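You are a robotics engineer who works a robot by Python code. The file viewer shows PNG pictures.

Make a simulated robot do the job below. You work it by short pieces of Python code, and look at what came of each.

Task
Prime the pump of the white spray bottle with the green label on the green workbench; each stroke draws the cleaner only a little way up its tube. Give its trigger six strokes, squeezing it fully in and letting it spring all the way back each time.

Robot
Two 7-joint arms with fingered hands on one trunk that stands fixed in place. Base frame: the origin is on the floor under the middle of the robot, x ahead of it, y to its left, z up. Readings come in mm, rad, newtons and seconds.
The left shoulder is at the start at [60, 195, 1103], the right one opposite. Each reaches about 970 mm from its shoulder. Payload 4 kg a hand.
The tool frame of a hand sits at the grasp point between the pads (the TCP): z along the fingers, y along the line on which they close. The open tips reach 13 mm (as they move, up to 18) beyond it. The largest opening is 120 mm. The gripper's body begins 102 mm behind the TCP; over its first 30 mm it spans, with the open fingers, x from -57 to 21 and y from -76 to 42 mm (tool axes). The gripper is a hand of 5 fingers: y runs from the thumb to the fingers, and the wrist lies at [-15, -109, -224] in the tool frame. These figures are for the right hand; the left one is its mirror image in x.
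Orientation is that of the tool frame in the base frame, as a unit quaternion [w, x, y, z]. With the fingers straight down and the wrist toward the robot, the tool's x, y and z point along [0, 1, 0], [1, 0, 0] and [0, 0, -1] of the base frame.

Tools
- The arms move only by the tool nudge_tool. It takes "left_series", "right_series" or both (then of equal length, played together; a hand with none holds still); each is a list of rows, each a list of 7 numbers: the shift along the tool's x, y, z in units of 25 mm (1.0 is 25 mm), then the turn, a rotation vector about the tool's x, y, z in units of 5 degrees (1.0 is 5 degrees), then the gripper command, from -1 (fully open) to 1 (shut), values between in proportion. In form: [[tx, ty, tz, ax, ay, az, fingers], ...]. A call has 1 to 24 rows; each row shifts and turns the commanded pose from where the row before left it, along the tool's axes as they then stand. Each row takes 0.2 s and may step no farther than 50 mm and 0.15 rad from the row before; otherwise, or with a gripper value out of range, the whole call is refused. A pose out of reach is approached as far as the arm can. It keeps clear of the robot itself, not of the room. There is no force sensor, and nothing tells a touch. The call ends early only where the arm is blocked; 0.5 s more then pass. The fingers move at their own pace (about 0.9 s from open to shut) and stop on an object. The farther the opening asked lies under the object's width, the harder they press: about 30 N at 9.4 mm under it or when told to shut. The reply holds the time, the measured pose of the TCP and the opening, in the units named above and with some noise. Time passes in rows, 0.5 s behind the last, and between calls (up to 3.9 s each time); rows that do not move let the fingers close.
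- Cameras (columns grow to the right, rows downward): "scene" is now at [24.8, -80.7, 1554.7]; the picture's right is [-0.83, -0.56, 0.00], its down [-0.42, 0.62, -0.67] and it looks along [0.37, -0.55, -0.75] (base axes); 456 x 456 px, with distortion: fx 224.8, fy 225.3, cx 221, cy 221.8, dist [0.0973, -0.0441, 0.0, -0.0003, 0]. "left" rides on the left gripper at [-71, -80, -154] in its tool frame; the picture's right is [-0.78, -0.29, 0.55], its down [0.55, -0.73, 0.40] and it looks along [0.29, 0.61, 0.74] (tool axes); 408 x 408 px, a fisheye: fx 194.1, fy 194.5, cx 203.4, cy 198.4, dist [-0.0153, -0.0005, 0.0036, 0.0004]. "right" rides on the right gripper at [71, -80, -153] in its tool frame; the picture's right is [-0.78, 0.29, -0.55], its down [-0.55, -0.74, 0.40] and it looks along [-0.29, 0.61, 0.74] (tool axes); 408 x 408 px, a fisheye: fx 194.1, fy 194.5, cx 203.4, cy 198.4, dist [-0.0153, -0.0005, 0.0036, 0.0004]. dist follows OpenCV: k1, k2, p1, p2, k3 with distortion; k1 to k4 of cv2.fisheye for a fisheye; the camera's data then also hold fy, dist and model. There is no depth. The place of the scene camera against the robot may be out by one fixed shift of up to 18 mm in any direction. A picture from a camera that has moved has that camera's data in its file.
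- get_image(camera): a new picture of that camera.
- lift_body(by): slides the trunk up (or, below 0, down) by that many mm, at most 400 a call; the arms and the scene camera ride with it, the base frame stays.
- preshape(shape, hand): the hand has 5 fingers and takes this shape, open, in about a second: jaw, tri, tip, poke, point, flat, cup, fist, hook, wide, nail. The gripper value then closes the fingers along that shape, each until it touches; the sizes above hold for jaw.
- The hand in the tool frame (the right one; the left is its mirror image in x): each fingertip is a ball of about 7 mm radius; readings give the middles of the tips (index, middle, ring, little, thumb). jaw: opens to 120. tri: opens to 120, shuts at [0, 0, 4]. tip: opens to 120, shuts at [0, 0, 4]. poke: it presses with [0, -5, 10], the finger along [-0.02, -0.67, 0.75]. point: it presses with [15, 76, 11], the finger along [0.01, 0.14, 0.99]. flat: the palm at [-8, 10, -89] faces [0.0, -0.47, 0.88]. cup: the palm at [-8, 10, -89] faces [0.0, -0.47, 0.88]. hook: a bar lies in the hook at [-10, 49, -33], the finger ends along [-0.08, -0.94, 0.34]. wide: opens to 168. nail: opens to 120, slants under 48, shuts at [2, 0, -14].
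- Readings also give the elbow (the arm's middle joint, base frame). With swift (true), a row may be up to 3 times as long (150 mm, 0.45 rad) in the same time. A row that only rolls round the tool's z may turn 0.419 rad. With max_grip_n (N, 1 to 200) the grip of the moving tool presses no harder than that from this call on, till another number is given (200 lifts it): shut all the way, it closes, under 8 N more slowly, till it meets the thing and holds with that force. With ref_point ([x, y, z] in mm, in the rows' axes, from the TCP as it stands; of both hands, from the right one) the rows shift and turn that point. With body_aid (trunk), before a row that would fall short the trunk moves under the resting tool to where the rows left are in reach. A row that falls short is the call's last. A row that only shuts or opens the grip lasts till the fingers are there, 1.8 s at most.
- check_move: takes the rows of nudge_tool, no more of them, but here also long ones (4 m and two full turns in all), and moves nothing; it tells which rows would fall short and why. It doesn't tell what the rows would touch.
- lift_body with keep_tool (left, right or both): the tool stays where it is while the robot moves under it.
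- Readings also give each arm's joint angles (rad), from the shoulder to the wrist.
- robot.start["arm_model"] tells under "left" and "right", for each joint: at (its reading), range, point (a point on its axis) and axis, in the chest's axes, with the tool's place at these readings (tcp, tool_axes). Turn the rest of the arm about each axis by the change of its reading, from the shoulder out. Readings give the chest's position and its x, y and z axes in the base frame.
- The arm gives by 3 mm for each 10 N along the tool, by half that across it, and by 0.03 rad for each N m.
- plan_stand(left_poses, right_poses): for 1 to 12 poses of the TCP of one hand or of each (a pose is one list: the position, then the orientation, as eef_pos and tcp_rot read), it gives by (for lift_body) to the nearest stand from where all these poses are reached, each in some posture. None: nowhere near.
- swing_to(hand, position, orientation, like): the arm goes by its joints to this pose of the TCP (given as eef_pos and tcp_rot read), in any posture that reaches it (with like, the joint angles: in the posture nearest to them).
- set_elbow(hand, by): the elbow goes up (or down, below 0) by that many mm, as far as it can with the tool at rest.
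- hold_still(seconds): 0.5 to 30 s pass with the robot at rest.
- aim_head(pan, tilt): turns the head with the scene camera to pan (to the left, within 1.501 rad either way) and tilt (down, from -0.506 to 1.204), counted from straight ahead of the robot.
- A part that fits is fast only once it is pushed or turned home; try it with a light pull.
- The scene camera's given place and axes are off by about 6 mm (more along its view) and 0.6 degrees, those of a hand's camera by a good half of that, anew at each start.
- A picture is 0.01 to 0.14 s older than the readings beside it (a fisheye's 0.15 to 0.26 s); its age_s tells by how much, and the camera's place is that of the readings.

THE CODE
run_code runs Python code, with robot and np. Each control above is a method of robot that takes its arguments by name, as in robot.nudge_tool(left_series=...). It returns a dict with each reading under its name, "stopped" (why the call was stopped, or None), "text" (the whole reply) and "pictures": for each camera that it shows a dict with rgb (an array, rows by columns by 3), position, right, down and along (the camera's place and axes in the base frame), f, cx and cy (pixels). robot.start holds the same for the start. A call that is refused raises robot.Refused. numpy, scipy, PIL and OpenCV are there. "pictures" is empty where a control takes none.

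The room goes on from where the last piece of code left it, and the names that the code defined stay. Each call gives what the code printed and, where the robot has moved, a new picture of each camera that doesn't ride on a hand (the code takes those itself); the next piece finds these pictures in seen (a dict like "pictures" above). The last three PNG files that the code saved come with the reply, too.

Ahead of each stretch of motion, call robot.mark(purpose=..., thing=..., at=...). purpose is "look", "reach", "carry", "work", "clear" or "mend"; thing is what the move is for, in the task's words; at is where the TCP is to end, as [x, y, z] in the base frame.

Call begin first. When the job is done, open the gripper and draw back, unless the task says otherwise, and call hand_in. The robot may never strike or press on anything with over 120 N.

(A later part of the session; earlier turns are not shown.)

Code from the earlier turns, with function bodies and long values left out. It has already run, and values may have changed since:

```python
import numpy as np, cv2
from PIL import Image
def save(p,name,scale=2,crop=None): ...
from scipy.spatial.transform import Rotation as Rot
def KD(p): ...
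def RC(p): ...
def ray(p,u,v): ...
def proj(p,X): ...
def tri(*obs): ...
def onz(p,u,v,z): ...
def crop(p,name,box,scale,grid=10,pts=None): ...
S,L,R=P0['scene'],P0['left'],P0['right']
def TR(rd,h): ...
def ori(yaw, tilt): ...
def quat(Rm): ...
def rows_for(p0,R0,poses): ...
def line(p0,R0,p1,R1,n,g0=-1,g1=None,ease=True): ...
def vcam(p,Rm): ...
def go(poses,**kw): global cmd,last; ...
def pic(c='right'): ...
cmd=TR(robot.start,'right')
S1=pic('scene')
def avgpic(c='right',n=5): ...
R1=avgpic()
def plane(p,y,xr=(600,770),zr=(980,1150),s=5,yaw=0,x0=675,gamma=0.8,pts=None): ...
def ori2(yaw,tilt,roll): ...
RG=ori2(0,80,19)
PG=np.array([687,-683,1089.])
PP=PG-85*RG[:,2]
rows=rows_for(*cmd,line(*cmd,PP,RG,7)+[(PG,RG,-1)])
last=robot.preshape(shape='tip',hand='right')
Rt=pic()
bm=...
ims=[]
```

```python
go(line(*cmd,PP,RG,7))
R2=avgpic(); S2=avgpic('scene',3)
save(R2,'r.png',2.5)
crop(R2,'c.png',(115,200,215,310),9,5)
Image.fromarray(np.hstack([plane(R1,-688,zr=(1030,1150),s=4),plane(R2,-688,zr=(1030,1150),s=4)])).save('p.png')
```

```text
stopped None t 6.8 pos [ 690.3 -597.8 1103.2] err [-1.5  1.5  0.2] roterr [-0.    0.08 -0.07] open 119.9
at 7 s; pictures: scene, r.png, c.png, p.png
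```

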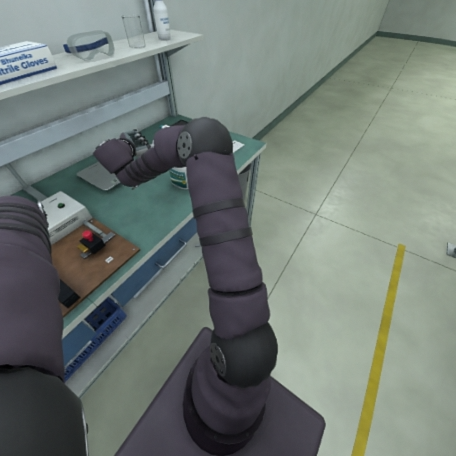

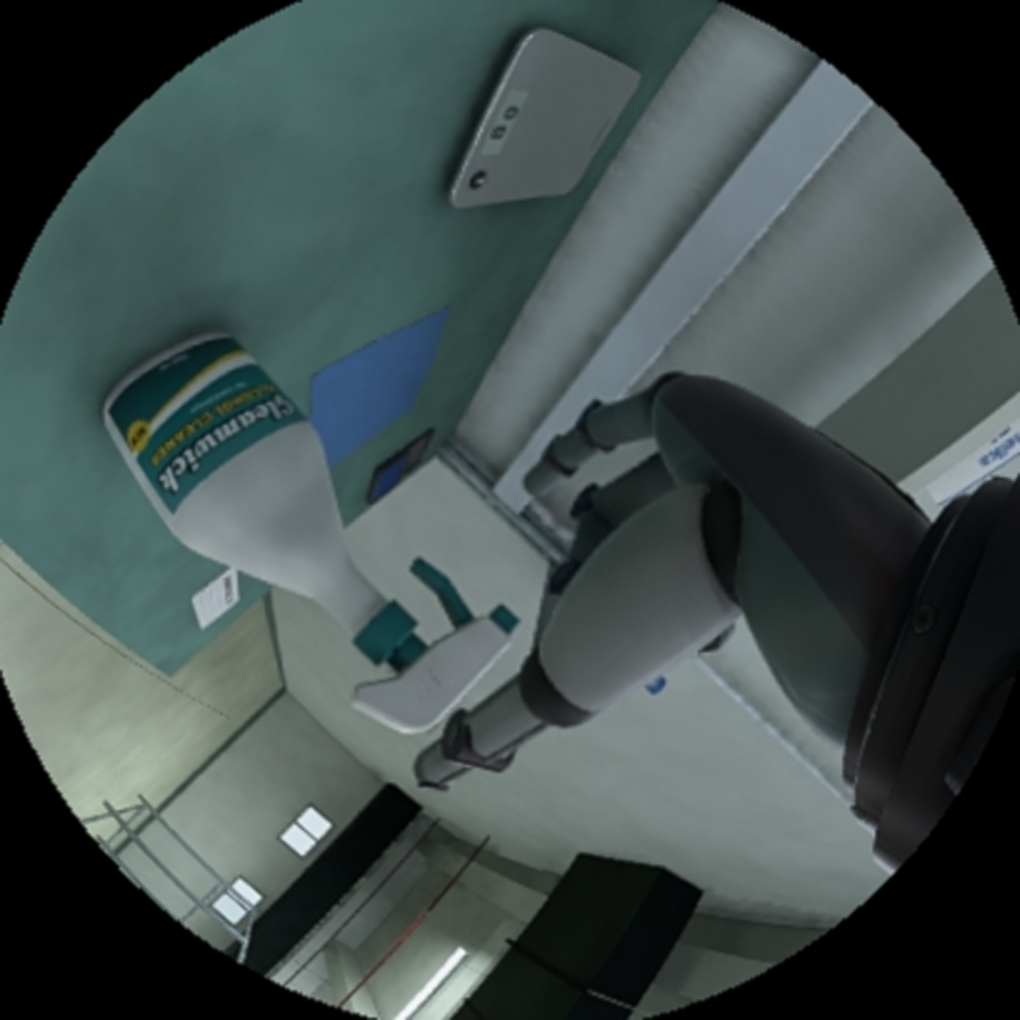

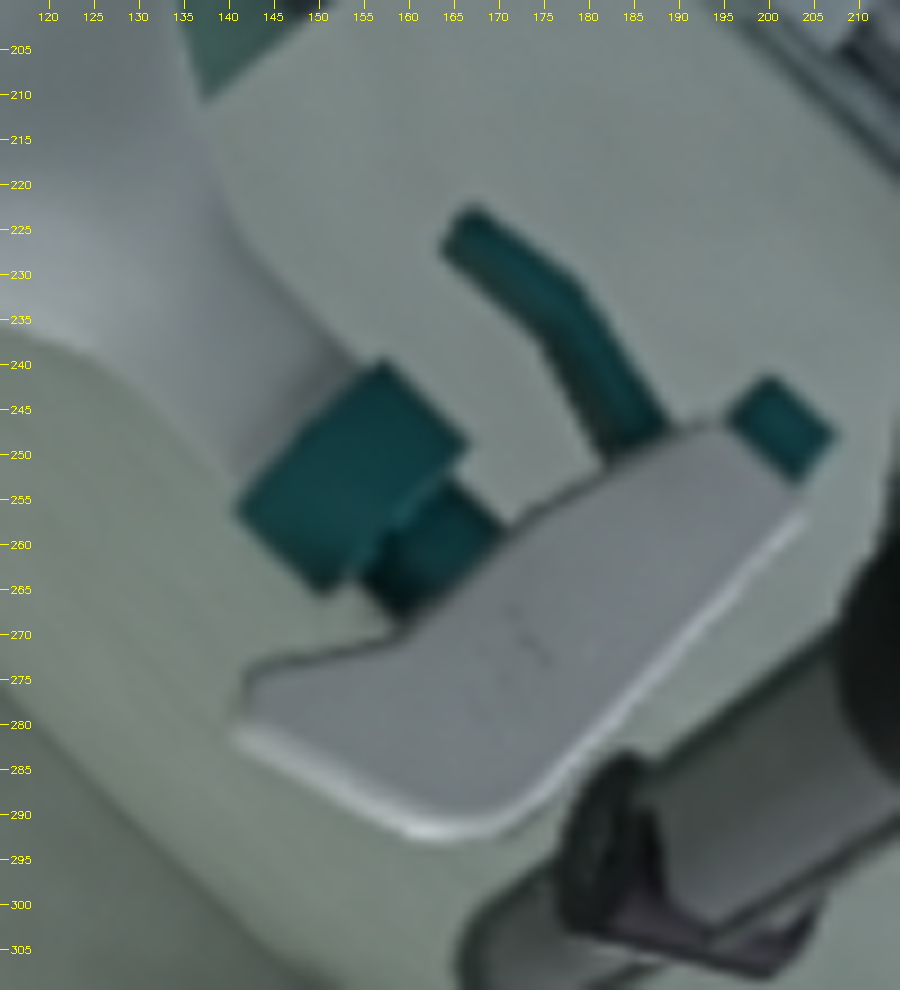

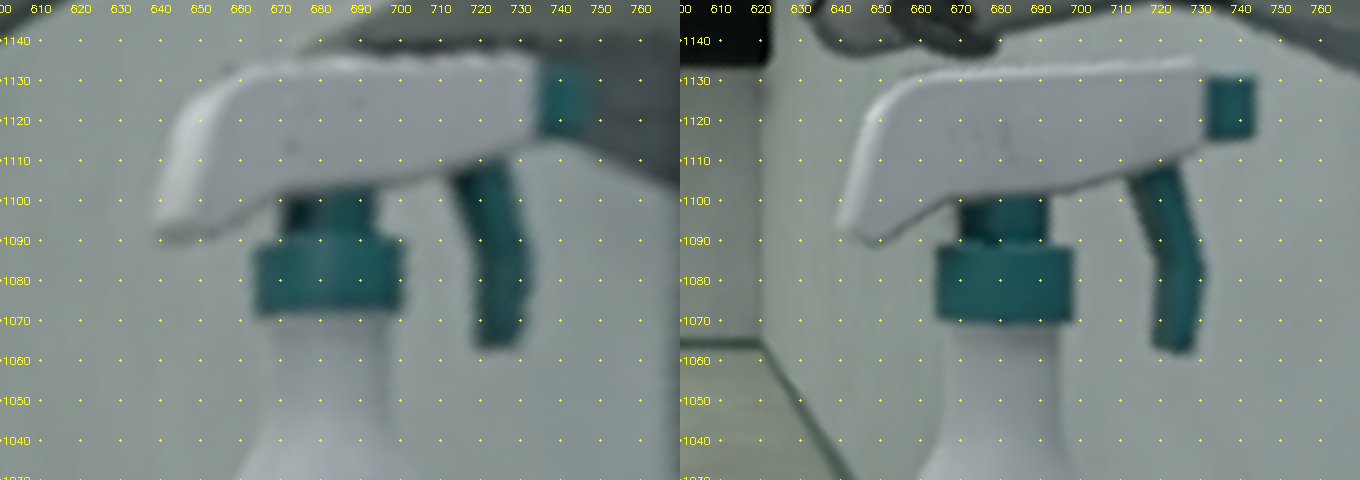

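```python
print(R1['position'],R2['position'])
def top(p,z,xr=(480,1120),yr=(-1320,-380),s=1.0):
    xs=np.arange(xr[1],xr[0],-1/s); ys=np.arange(yr[1],yr[0],-1/s)
    Y,X=np.meshgrid(ys,xs); P=np.stack([X.ravel(),Y.ravel(),np.full(X.size,z)],1)
    uv=proj(p,P).reshape(*X.shape,2).astype(np.float32)
    im=cv2.remap(p['rgb'],uv[...,0],uv[...,1],cv2.INTER_CUBIC); im=(255*(im/255.)**0.75).astype(np.uint8).copy()
    for x in range(xr[0]+20,xr[1],50):
        cv2.putText(im,str(x),(2,int((xr[1]-x)*s)+4),0,0.35,(255,255,0),1)
        for y in range(yr[0]+20,yr[1],50): cv2.circle(im,(int((yr[1]-y)*s),int((xr[1]-x)*s)),1,(255,255,0),-1)
    for y in range(yr[0]+20,yr[1],50): cv2.putText(im,str(y),(int((yr[1]-y)*s)-14,12),0,0.35,(255,255,0),1)
    return im
kw=dict(xr=(580,780),yr=(-770,-570),s=3)
Image.fromarray(np.vstack([np.hstack([top(R,850,**kw),top(S,850,**kw)]),np.hstack([top(R1,850,**kw),top(R2,850,**kw)])])).save('t.png')
kw=dict(xr=(580,1080),yr=(-1070,-420),s=1)
Image.fromarray(np.vstack([np.hstack([top(R,850,**kw),top(S,850,**kw)]),np.hstack([top(R1,850,**kw),top(R2,850,**kw)])])).save('t2.png')
Image.fromarray(np.hstack([plane(q,-657,xr=(600,740),zr=(840,1000),s=3) for q in (R,R1,R2)])).save('p.png')
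```

```text
[ 510.8 -358.5 1049.6] [ 602.4 -435.4 1090.5]
at 7 s; pictures: t.png, t2.png, p.png
```

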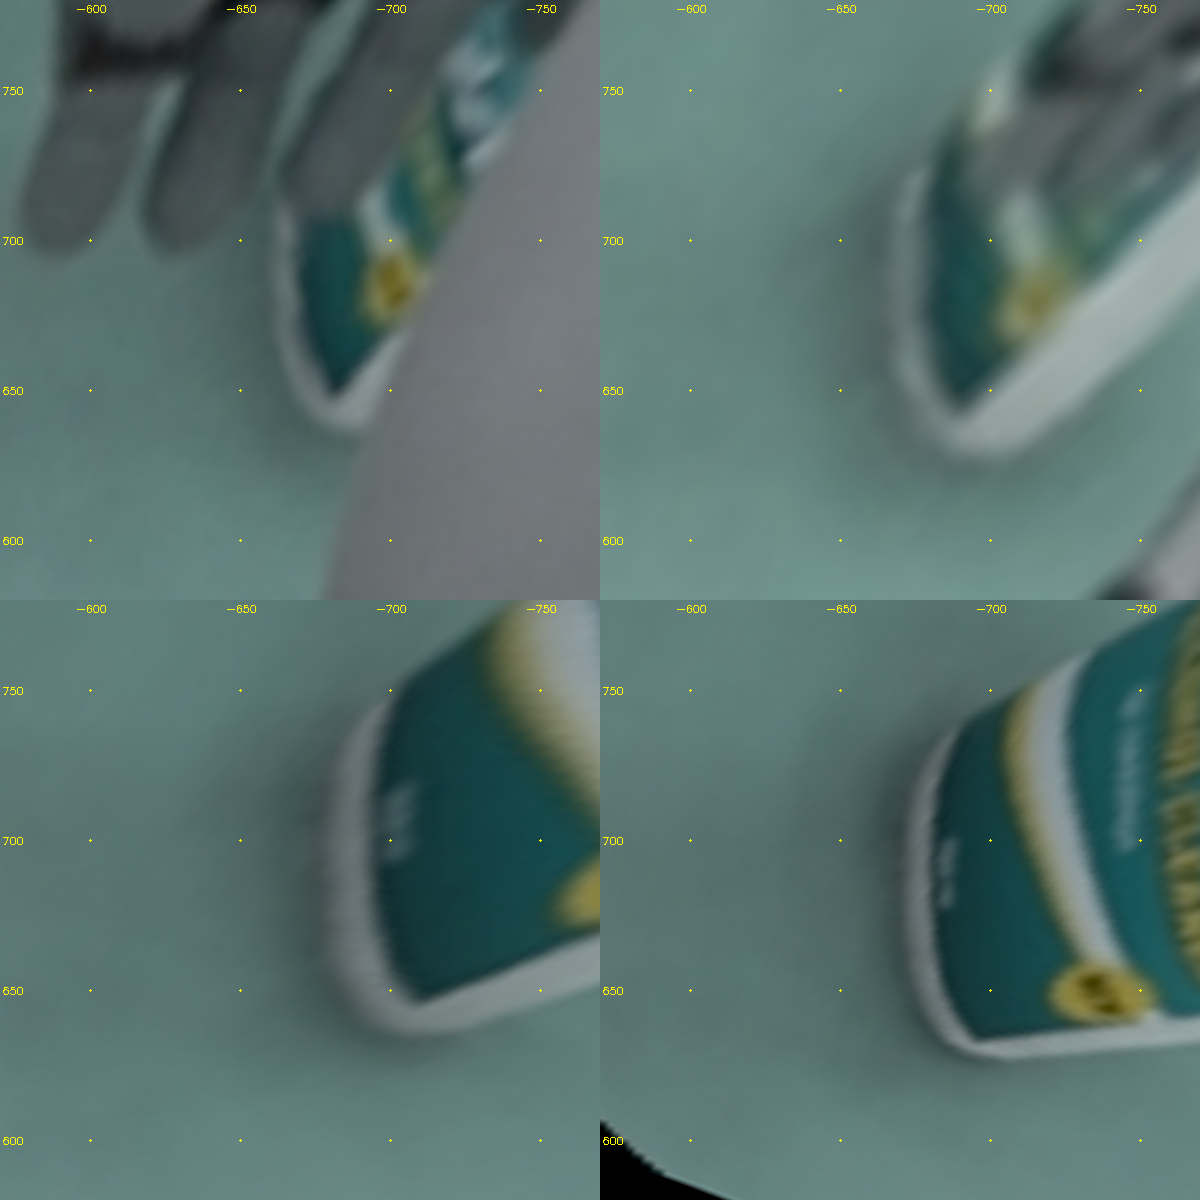

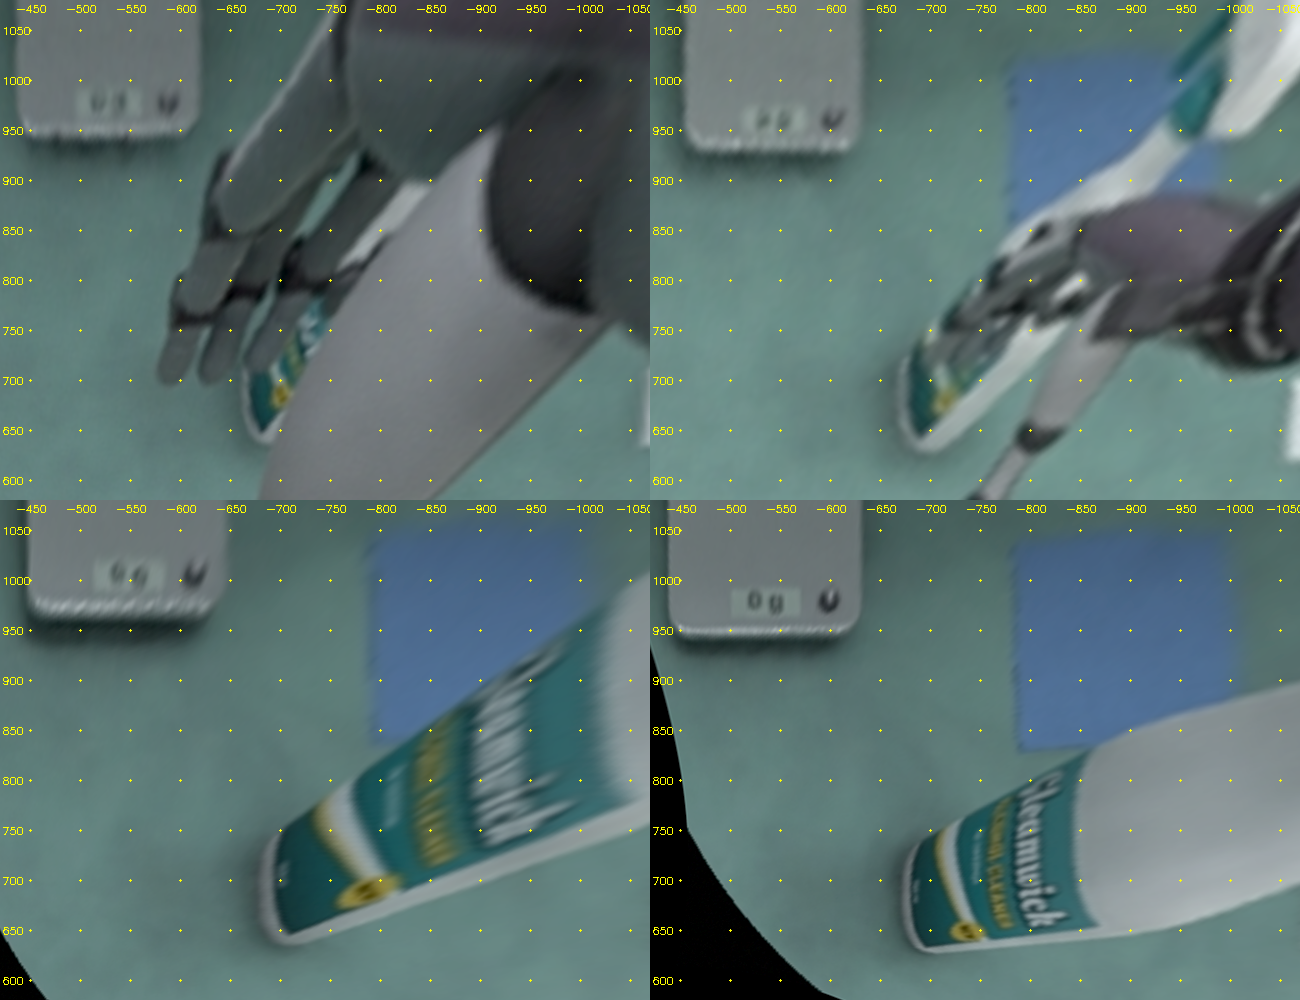

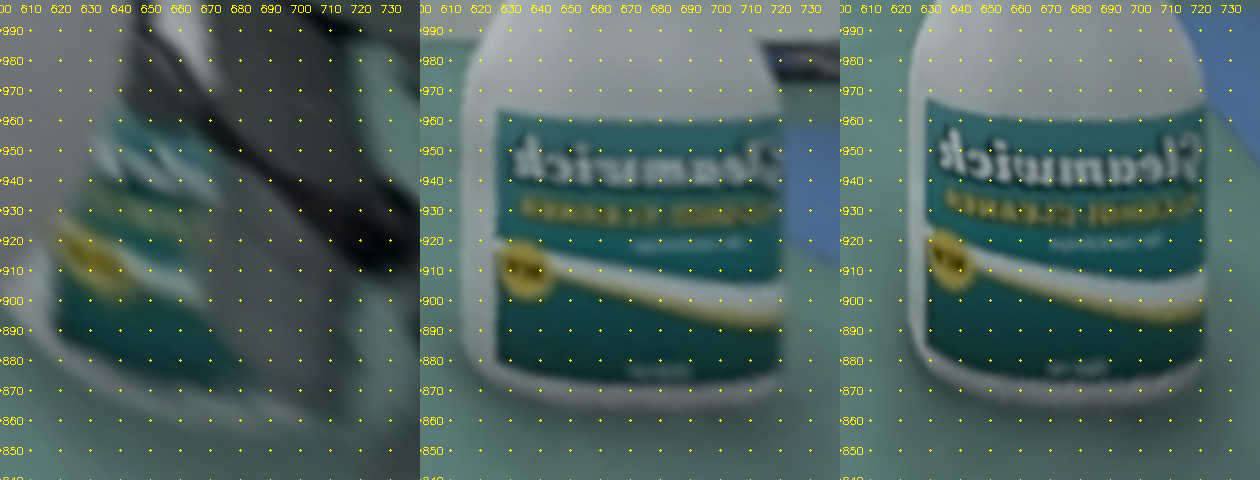

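```python
p2,Rm2=TR(last,'right')
tips=np.array(last['right_fingertips'])@Rm2.T+p2
im=crop(R2,'c.png',(150,170,250,330),7,10,tips[[0,4]])
for T in tips[[0,4]]:
    u,v=proj(R2,T)[0]; r=194*7/np.linalg.norm(T-R2['position'])
    cv2.circle(im,(int((u-150+.5)*7),int((v-170+.5)*7)),int(r*7),(255,0,0),1)
Image.fromarray((255*(im/255.)**0.7).astype(np.uint8)).save('c.png')
crop(R1,'a.png',(70,250,190,400),6,10); crop(R2,'b.png',(50,230,170,380),6,10)
```

```text
at 7 s; pictures: c.png, a.png, b.png
```

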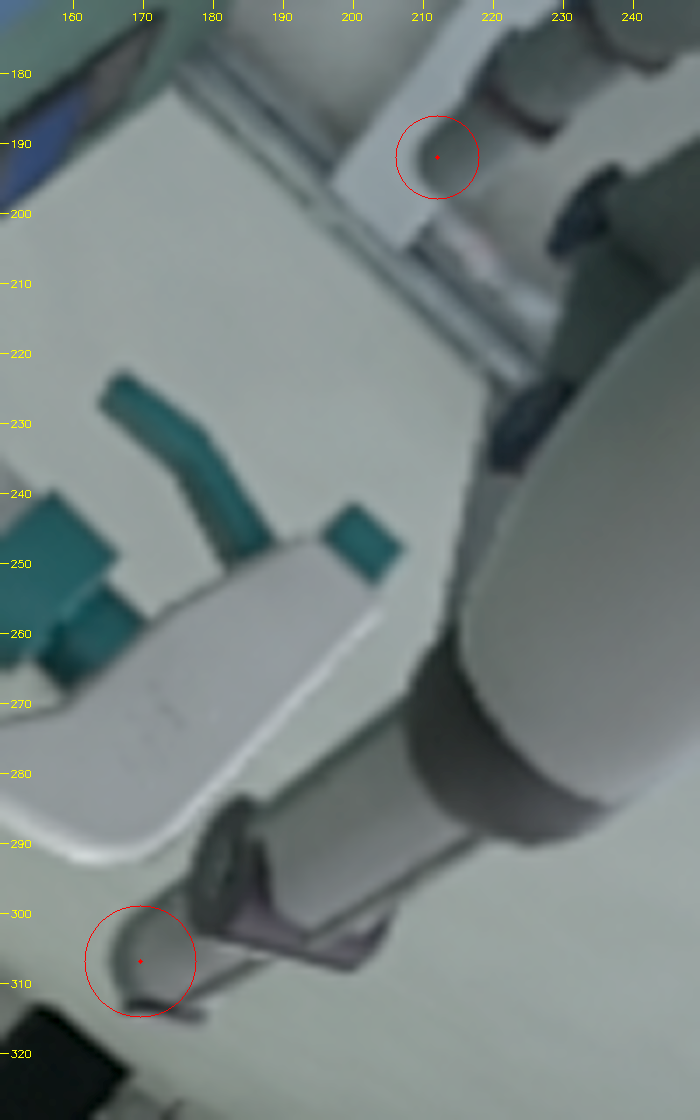

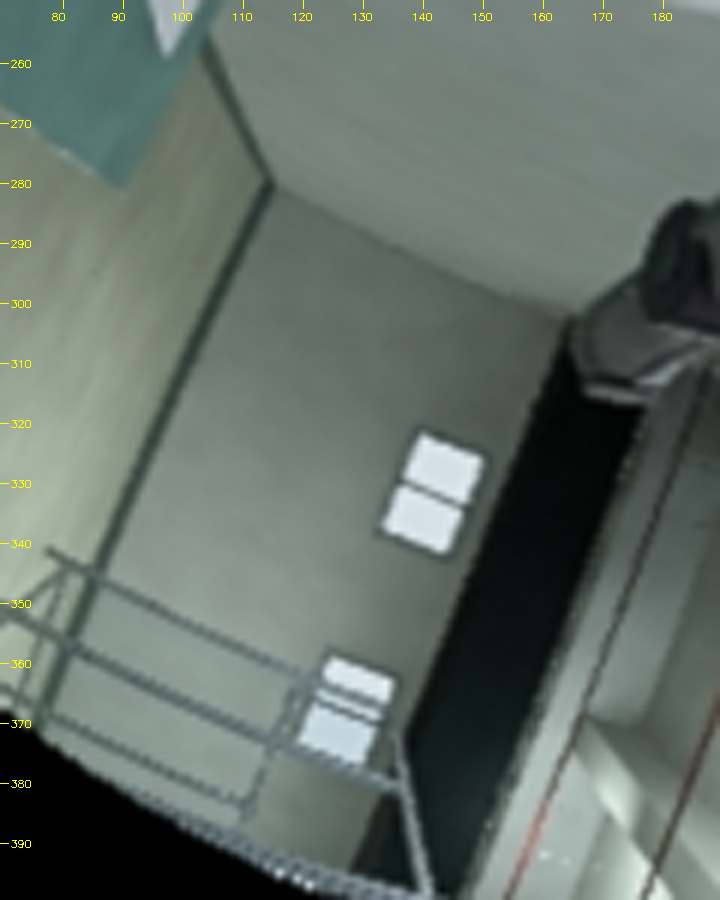

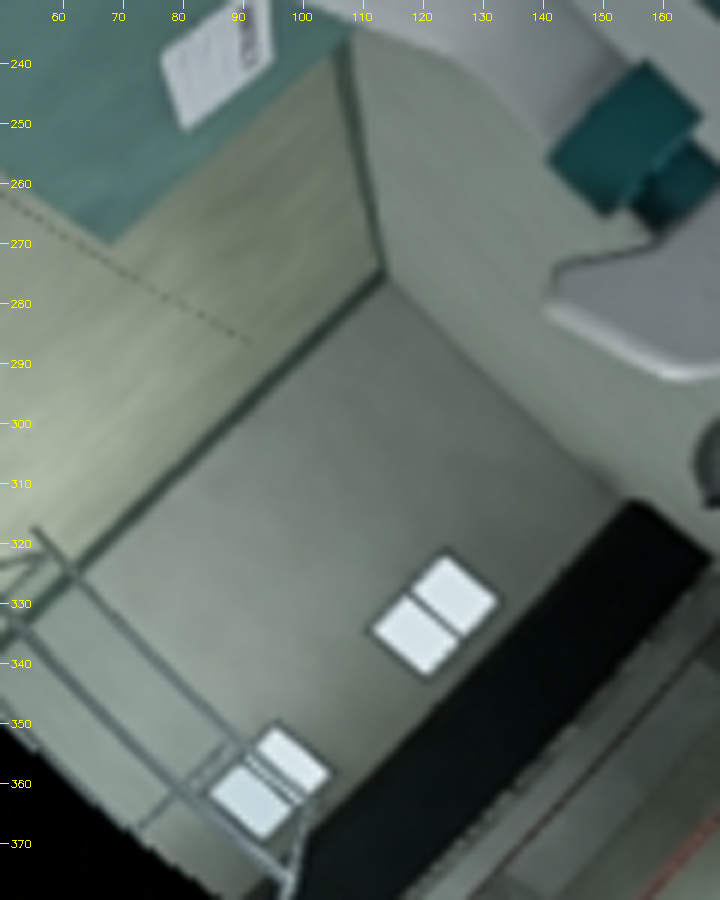

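```python
from scipy.optimize import least_squares
def px(p,X): return tuple(proj(p,X)[0])
V={'R':R,'R1':R1,'R2':R2}
obs={
'yellow':{'R':(235.5,217.5),'R1':px(R1,[635,-657,910]),'R2':px(R2,[637,-657,913.5])},
'button':{'R':px(R,[978,-588,850]),'R1':px(R1,[1006,-614,850]),'R2':px(R2,[981,-598,850])},
'zero':{'R':px(R,[977,-515,850]),'R1':px(R1,[1003,-534,850]),'R2':px(R2,[981,-522,850])},
'labLL':{'R':px(R,[646,-681,850]),'R1':px(R1,[645,-709,850]),'R2':px(R2,[633,-696,850])},
'ml':{'R1':px(R1,[680,-657,876.5]),'R2':px(R2,[679.5,-657,877])},
'labUL':{'R1':px(R1,[625.5,-657,964]),'R2':px(R2,[628.5,-657,967.5])},
'collar':{'R1':px(R1,[682.3,-688,1081]),'R2':px(R2,[681.2,-688,1079.3])},
'trig':{'R1':px(R1,[724,-688,1063]),'R2':px(R2,[723,-688,1062])},
'noz':{'R':(308,153.5),'R1':px(R1,[742,-688,1131]),'R2':px(R2,[740,-688,1129.5])},
'win':{'R1':(141.8,331.7),'R2':(122,332)},
'corner':{'R1':(114.5,280),'R2':(113.2,275)},
'tab':{'R':(319.5,312),'R1':(89.7,281),'R2':(67.7,270)},
'paper':{'R':(313.5,286),'R1':(97.5,259.3),'R2':(80.3,251.2)},
}
def adj(p,m):
    c=dict(p); A=RC(p); c['position']=p['position']+A@m[:3]; A=A@Rot.from_rotvec(np.radians(m[3:6])).as_matrix()
    c['right'],c['down'],c['along']=A[:,0],A[:,1],A[:,2]; return c
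def bundle(obs,V,tipobs=None):
    names=list(obs); X0=[]
    for n in names:
        if n in('win','corner'):
            o,d=ray(R1,*obs[n]['R1']); X0.append(o+d*7000)
        else: X0.append(tri(*[(V[k],*uv) for k,uv in obs[n].items()])[0])
    def res(x):
        m=x[:6]; r=list(m/np.array([2.5,2.5,3.5,.3,.3,.3])); W={k:adj(v,m) for k,v in V.items()}
        for i,n in enumerate(names):
            for k,uv in obs[n].items():
                r+=list((proj(W[k],x[6+3*i:9+3*i])[0]-uv)/(1.5 if (n=='noz' and k=='R') else 0.4))
        if tipobs:
            for T,uv in tipobs: r+=list((proj(W['R2'],T)[0]-uv)/1.5)
        return np.array(r)
    s=least_squares(res,np.r_[np.zeros(6),np.ravel(X0)])
    C=np.linalg.pinv(s.jac.T@s.jac); sd=np.sqrt(np.diag(C))
    print('mount',s.x[:6].round(2),sd[:6].round(2),'cost',s.cost)
    for i,n in enumerate(names): print(n,np.round(X0[i]),s.x[6+3*i:9+3*i].round(1),sd[6+3*i:9+3*i].round(1))
    return s.x[:6]
m=bundle(obs,V)
m=bundle(obs,V,[(tips[0],(214.5,192)),(tips[4],(172.5,306))])
```

```text
mount [ 0.26  0.04 -1.7   0.06  0.17  0.02] [1.58 1.51 1.51 0.18 0.16 0.16] cost 4.25539690320578
yellow [ 637. -662.  908.] [ 638.2 -663.8  907.2] [1.6 1.8 1.5]
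button [ 933. -577.  879.] [ 940.4 -578.6  876.7] [5.  2.2 2.7]
zero [ 936. -510.  877.] [ 942.9 -511.1  874.8] [5.  1.4 2.7]
labLL [ 629. -667.  874.] [ 630.  -669.   873.4] [1.6 1.9 1.7]
ml [ 680. -657.  877.] [ 679.5 -655.4  877.6] [1.8 2.8 2.2]
labUL [ 630. -669.  961.] [ 629.8 -667.4  961.4] [1.6 2.8 1.6]
collar [ 679. -680. 1080.] [ 678.1 -677.9 1080.5] [2.1 4.3 1.4]
trig [ 720. -682. 1063.] [ 719.3 -679.1 1063.5] [2.8 5.  1.3]
noz [ 730. -671. 1126.] [ 732.  -672.3 1128.1] [2.9 4.2 1.7]
win [ -219. -7272.  1872.] [  -623.5 -11280.3   2370.5] [ 396.7 3609.7  446.9]
corner [ 1052. -7301.   337.] [  1328.9 -10598.6     22.2] [ 251.2 3352.5  334.1]
tab [  519. -1276.   857.] [  520.4 -1285.1   855.9] [2.6 9.4 4.1]
paper [  616. -1174.   864.] [  617.9 -1181.5   863.3] [2.4 7.6 3.5]
mount [-1.92 -0.78 -2.49 -0.12  0.28  0.06] [1.05 1.03 1.04 0.15 0.15 0.15] cost 6.329384409477474
yellow [ 637. -662.  908.] [ 637.2 -663.5  906.2] [1.1 1.6 1.4]
button [ 933. -577.  879.] [ 938.3 -578.7  876.7] [4.9 2.1 2.6]
zero [ 936. -510.  877.] [ 940.7 -511.3  874.6] [4.9 1.4 2.6]
labLL [ 629. -667.  874.] [ 629.1 -668.9  872.3] [1.1 1.7 1.6]
ml [ 680. -657.  877.] [ 678.6 -655.4  876.6] [1.4 2.7 2.2]
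labUL [ 630. -669.  961.] [ 628.7 -667.1  960.2] [1.1 2.6 1.4]
collar [ 679. -680. 1080.] [ 676.4 -677.1 1079.2] [1.8 4.1 0.9]
trig [ 720. -682. 1063.] [ 717.6 -678.5 1062.3] [2.6 4.8 0.9]
noz [ 730. -671. 1126.] [ 730.2 -671.7 1126.9] [2.6 4.1 1.2]
win [ -219. -7272.  1872.] [  -763.5 -12369.2   2520.9] [ 481.4 4332.8  540.5]
corner [ 1052. -7301.   337.] [  1394.5 -11643.1    -60.6] [ 299.1 4038.6  395.9]
tab [  519. -1276.   857.] [  518.4 -1291.3   853.9] [2.1 8.8 3.8]
paper [  616. -1174.   864.] [  616.6 -1185.8   861.8] [2.1 7.2 3.3]
at 7 s; pictures: none, as the robot has not moved
```

```python
PG=np.array([683,-676,1089.])
robot.mark(purpose='reach',thing='trigger of the white spray bottle',at=PG.tolist())
go(line(*cmd,PG-30*RG[:,2],RG,5))
R3=avgpic()
save(R3,'r.png',2.5)
Image.fromarray(np.hstack([plane(adj(q,m),-680,xr=(620,760),zr=(1030,1150),s=4) for q in (R1,R2,R3)])).save('p.png')
```

```text
stopped None t 8.5 pos [ 685.7 -644.6 1095.1] err [1.  1.9 1.2] roterr [-0.05  0.01 -0.  ] open 119.9
at 8 s; pictures: scene, r.png, p.png
```

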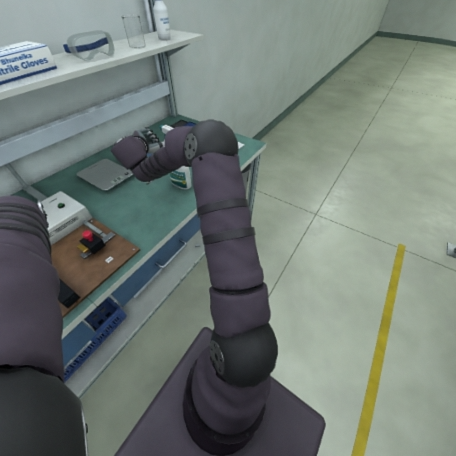

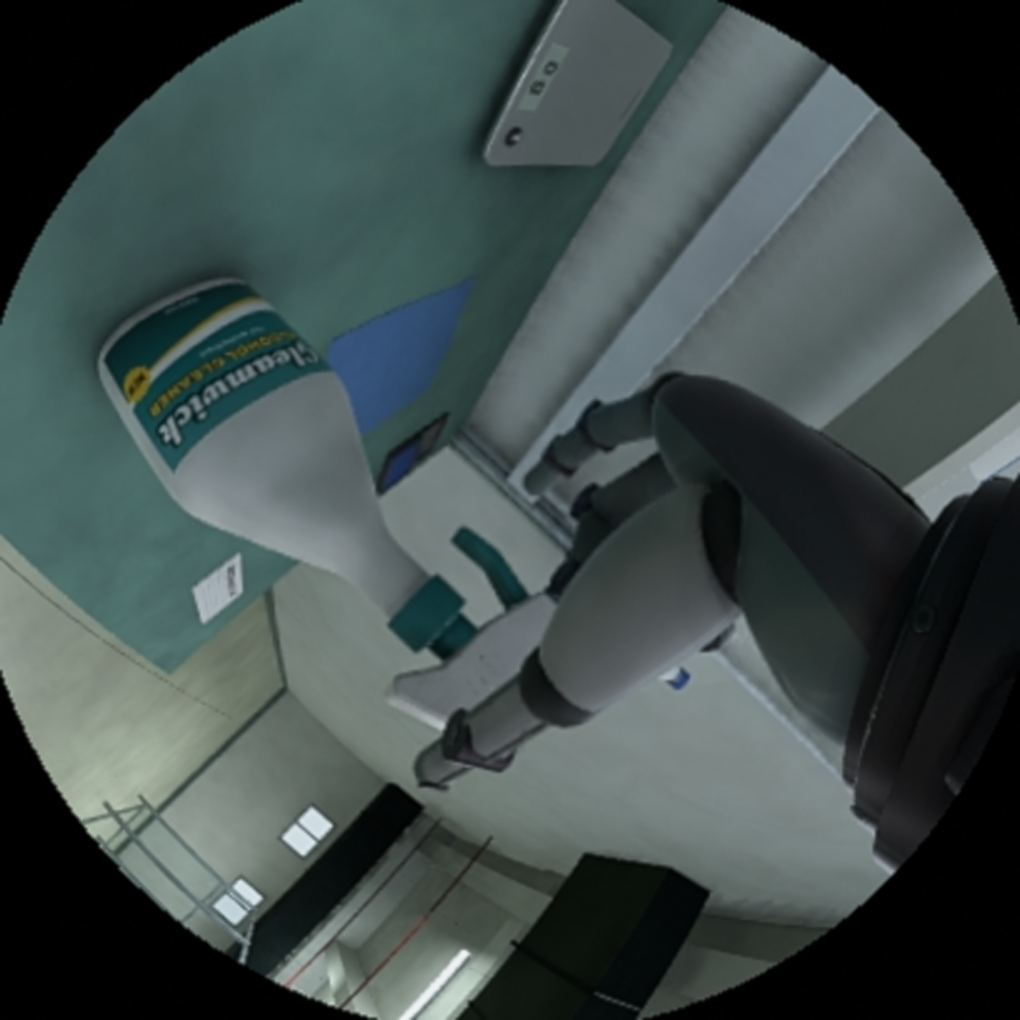

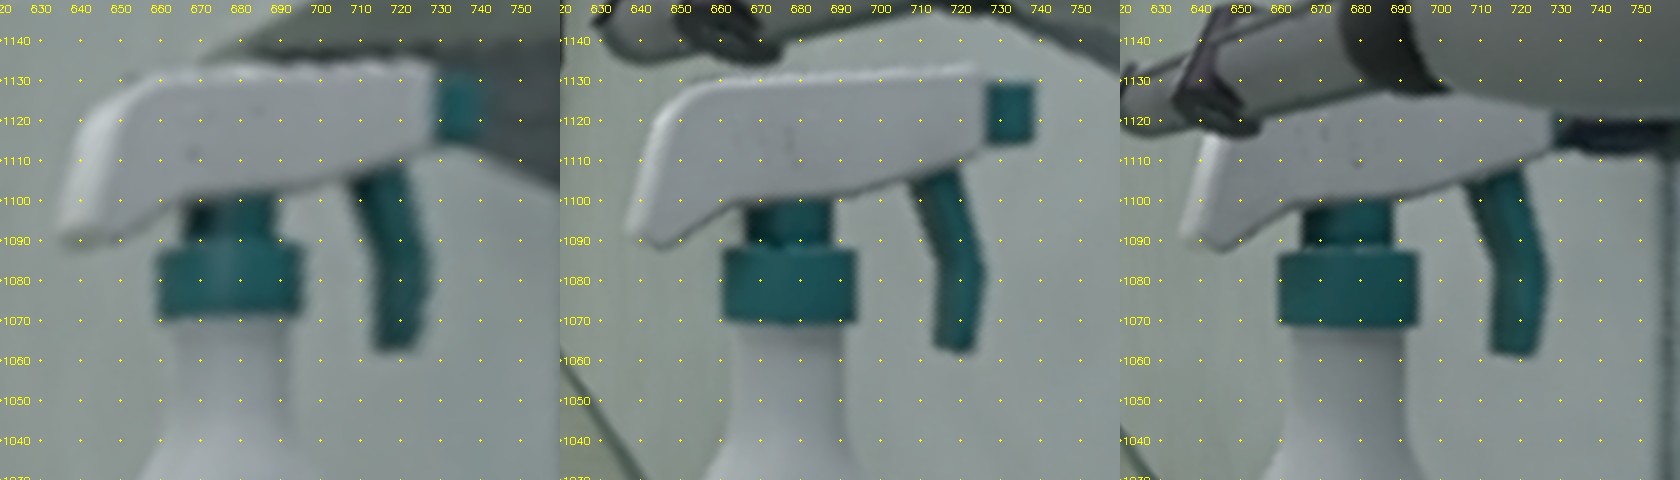

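```python
from scipy.ndimage import map_coordinates
def prof(p,y,z0,z1,x0,x1,ch=0):
    xs=np.arange(x0,x1,0.1); out=[]
    for z in np.arange(z0,z1+.1,1):
        uv=proj(p,np.stack([xs,np.full_like(xs,y),np.full_like(xs,z)],1))
        out.append(map_coordinates(p['rgb'][...,ch].astype(float),[uv[:,1],uv[:,0]],order=3))
    return xs,np.mean(out,0)
def edges(p,y,z0,z1,x0,x1):
    xs,f=prof(p,y,z0,z1,x0,x1); lo=np.percentile(f,15)
    i=np.where(f<(lo+f[:20].mean())/2)[0][0]; j=np.where(f<(lo+f[-20:].mean())/2)[0][-1]
    return xs[i],xs[j]
for mm in (np.zeros(6),m):
  for name,a in [('collar',(1073,1083,652,703)),('stem',(1093,1097,660,698)),('trig',(1067,1078,703,735))]:
    A=[];b=[];ws=[]
    for q in (R1,R2,R3):
        c=adj(q,mm); l,r=edges(c,-680,*a); x=(l+r)/2; sl=(x-c['position'][0])/(c['position'][1]+680)
        A.append([1,-sl]); b.append(x); ws.append((round(sl,2),round(x,1),round(r-l,1)))
    s=np.linalg.lstsq(np.array(A),np.array(b),rcond=None)[0]
    print(name,ws,'x',s[0].round(1),'y',(-680-s[1]).round(1))
```

```text
collar [(np.float64(0.52), np.float64(678.1), np.float64(36.2)), (np.float64(0.31), np.float64(678.5), np.float64(33.4)), (np.float64(0.41), np.float64(678.2), np.float64(34.8))] x 679.1 y -681.9
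stem [(np.float64(0.52), np.float64(678.1), np.float64(23.3)), (np.float64(0.31), np.float64(678.3), np.float64(22.3)), (np.float64(0.41), np.float64(678.0), np.float64(22.8))] x 678.5 y -680.9
trig [(np.float64(0.65), np.float64(719.9), np.float64(12.8)), (np.float64(0.48), np.float64(720.2), np.float64(11.4)), (np.float64(0.62), np.float64(720.0), np.float64(13.2))] x 721.0 y -681.7
collar [(np.float64(0.52), np.float64(677.5), np.float64(36.4)), (np.float64(0.31), np.float64(677.3), np.float64(33.6)), (np.float64(0.42), np.float64(677.1), np.float64(35.1))] x 676.9 y -679.0
stem [(np.float64(0.52), np.float64(677.5), np.float64(23.5)), (np.float64(0.31), np.float64(677.0), np.float64(22.5)), (np.float64(0.41), np.float64(676.8), np.float64(23.0))] x 676.1 y -677.6
trig [(np.float64(0.65), np.float64(719.7), np.float64(12.9)), (np.float64(0.48), np.float64(719.4), np.float64(11.5)), (np.float64(0.63), np.float64(719.3), np.float64(13.4))] x 718.8 y -678.9
at 8 s; pictures: none, as the robot has not moved
```

```python
def G(w): return 1-w/60.
def tipsW(rd):
    p,Rm=TR(rd,'right'); T=np.array(rd['right_fingertips']); return T[[0,4]],(T@Rm.T+p)[[0,4]]
bias=np.array([0.3,1.7,0.7])   # measured minus my commanded pose
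RG=ori2(0,80,20); PG=np.array([682.2,-673.6,1089.8])
robot.mark(purpose='reach',thing='trigger of the white spray bottle',at=PG.tolist())
go(line(*cmd,PG-bias,RG,5,G(120),G(100),ease=False))
print(tipsW(last),last['right_fingertips'])
R4=avgpic()
save(R4,'r.png',2.5)
Image.fromarray(np.hstack([plane(adj(q,m),-680,xr=(610,760),zr=(1030,1150),s=5) for q in (R3,R4)])).save('p.png')
```

```text
stopped None t 10.0 pos [ 682.8 -673.1 1089.4] err [0.9 2.2 0.3] roterr [-0.19  0.21 -0.23] open 100.9
(array([[  0.4,  57.5,   5.2],
       [ -0.7, -58. ,   4.6]]), array([[ 736.29260876, -678.43147916, 1068.33899009],
       [ 628.3142439 , -677.47162949, 1109.34595793]])) [[0.4, 57.5, 5.2], [-9.5, -6.3, -55.8], [-23.7, -10.0, -65.3], [-36.6, -11.4, -72.6], [-0.7, -58.0, 4.6]]
at 10 s; pictures: scene, r.png, p.png
```

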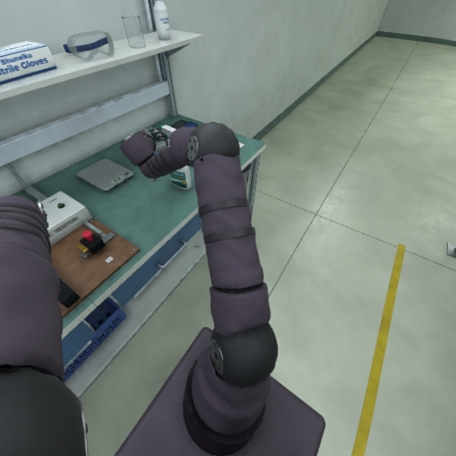

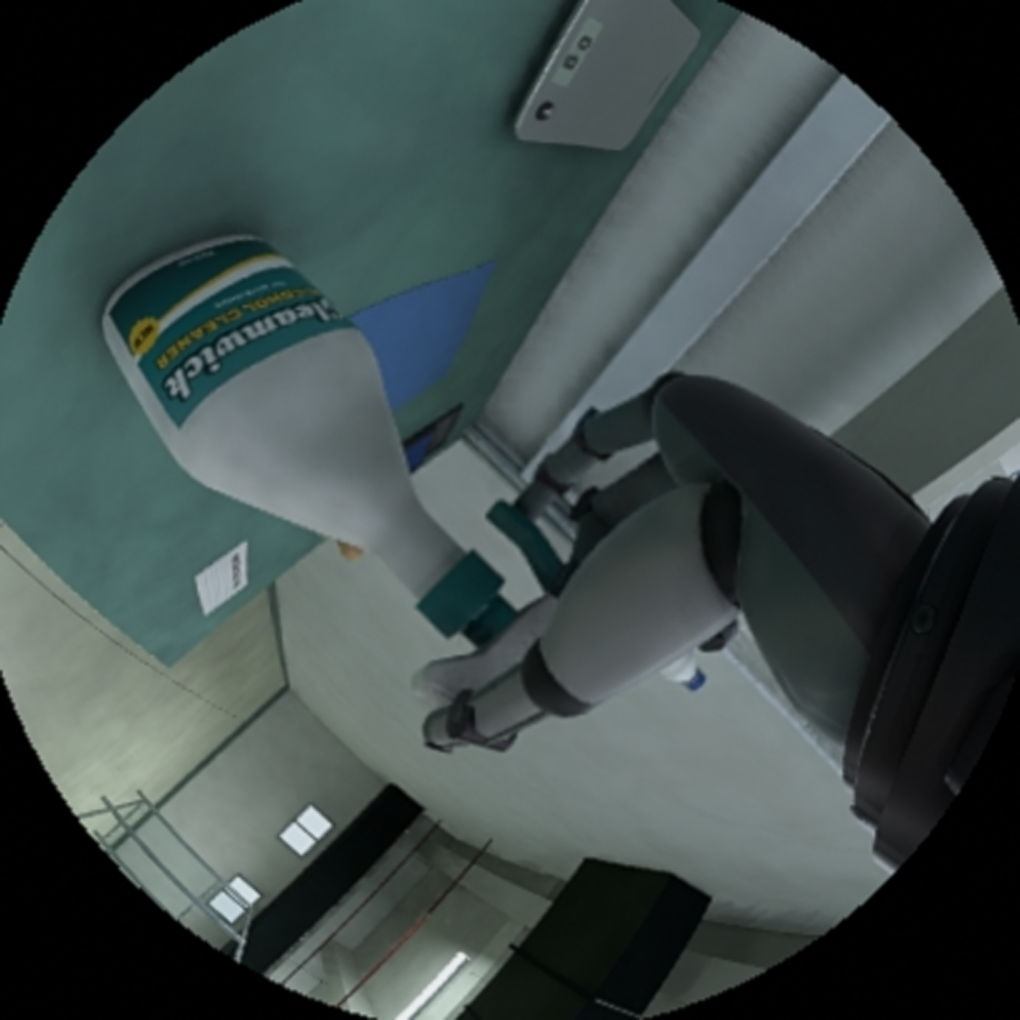

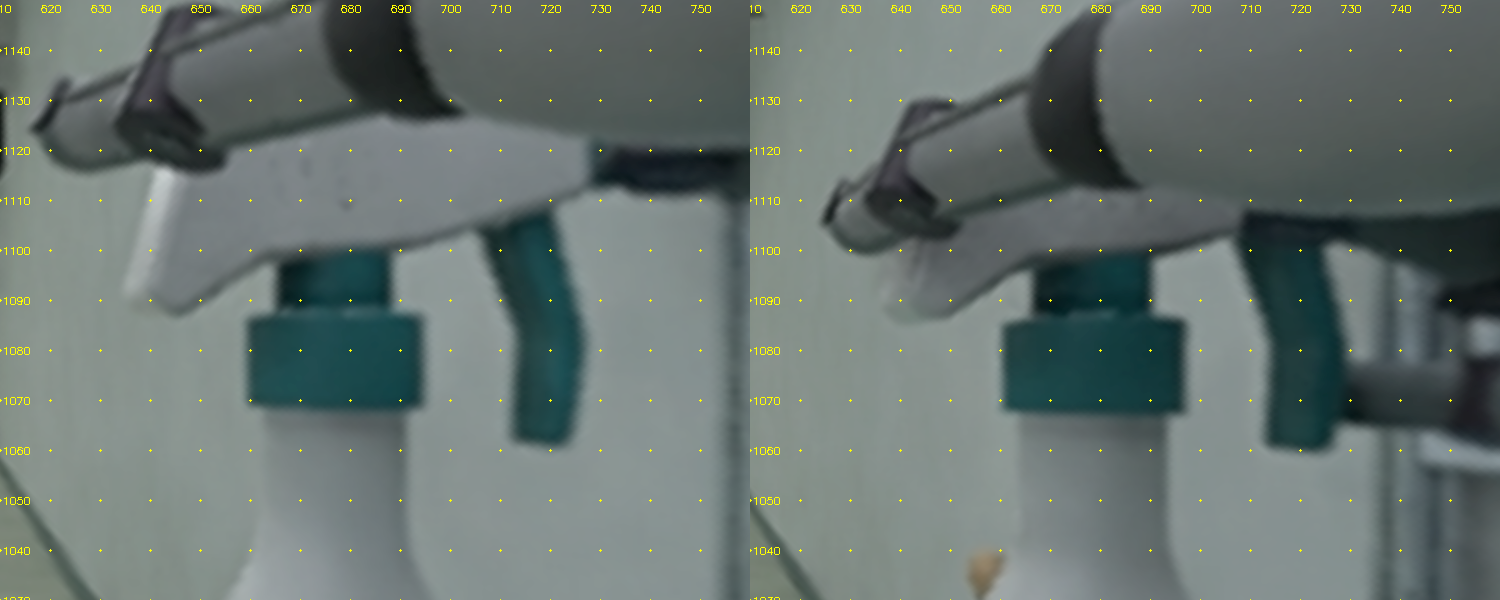

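```python
for q in (R2,R3,R4):
    c=adj(q,m); print(c['position'].round(1),[np.round(edges(c,-680,*a),1) for a in [(1073,1083,652,703),(1093,1097,660,698),(1062,1064,703,735)]])
Image.fromarray(np.hstack([plane(adj(q,m),-657,xr=(610,740),zr=(850,1000),s=4) for q in (R2,R3,R4)])).save('p.png')
kw=dict(xr=(900,1000),yr=(-640,-480),s=3)
Image.fromarray(np.hstack([top(adj(q,m),876,**kw) for q in (R2,R3,R4)])).save('t.png')
for q in (R2,R3,R4):
    im=q['rgb'][315:350,105:140].astype(float).mean(2); w=np.clip(im-150,0,None); Y,X=np.mgrid[315:350,105:140]
    uv=((w*X).sum()/w.sum(),(w*Y).sum()/w.sum()); o,d=ray(adj(q,m),*uv); print(np.round(uv,2),(o+d*11000).round(0))
```

```text
[ 600.2 -433.9 1088.7] [array([660.5, 694.1]), array([665.7, 688.2]), array([714. , 723.8])]
[ 593.7 -479.2 1079. ] [array([659.5, 694.6]), array([665.3, 688.3]), array([712.5, 724.3])]
[ 591.7 -508.3 1074.8] [array([660.6, 696.9]), array([666.8, 690.4]), array([713. , 726.8])]
[122.06 332.17] [  -648. -11283.   2404.]
[122.44 332.22] [  -642. -11330.   2399.]
[121.88 331.81] [  -649. -11355.   2418.]
at 10 s; pictures: p.png, t.png
```

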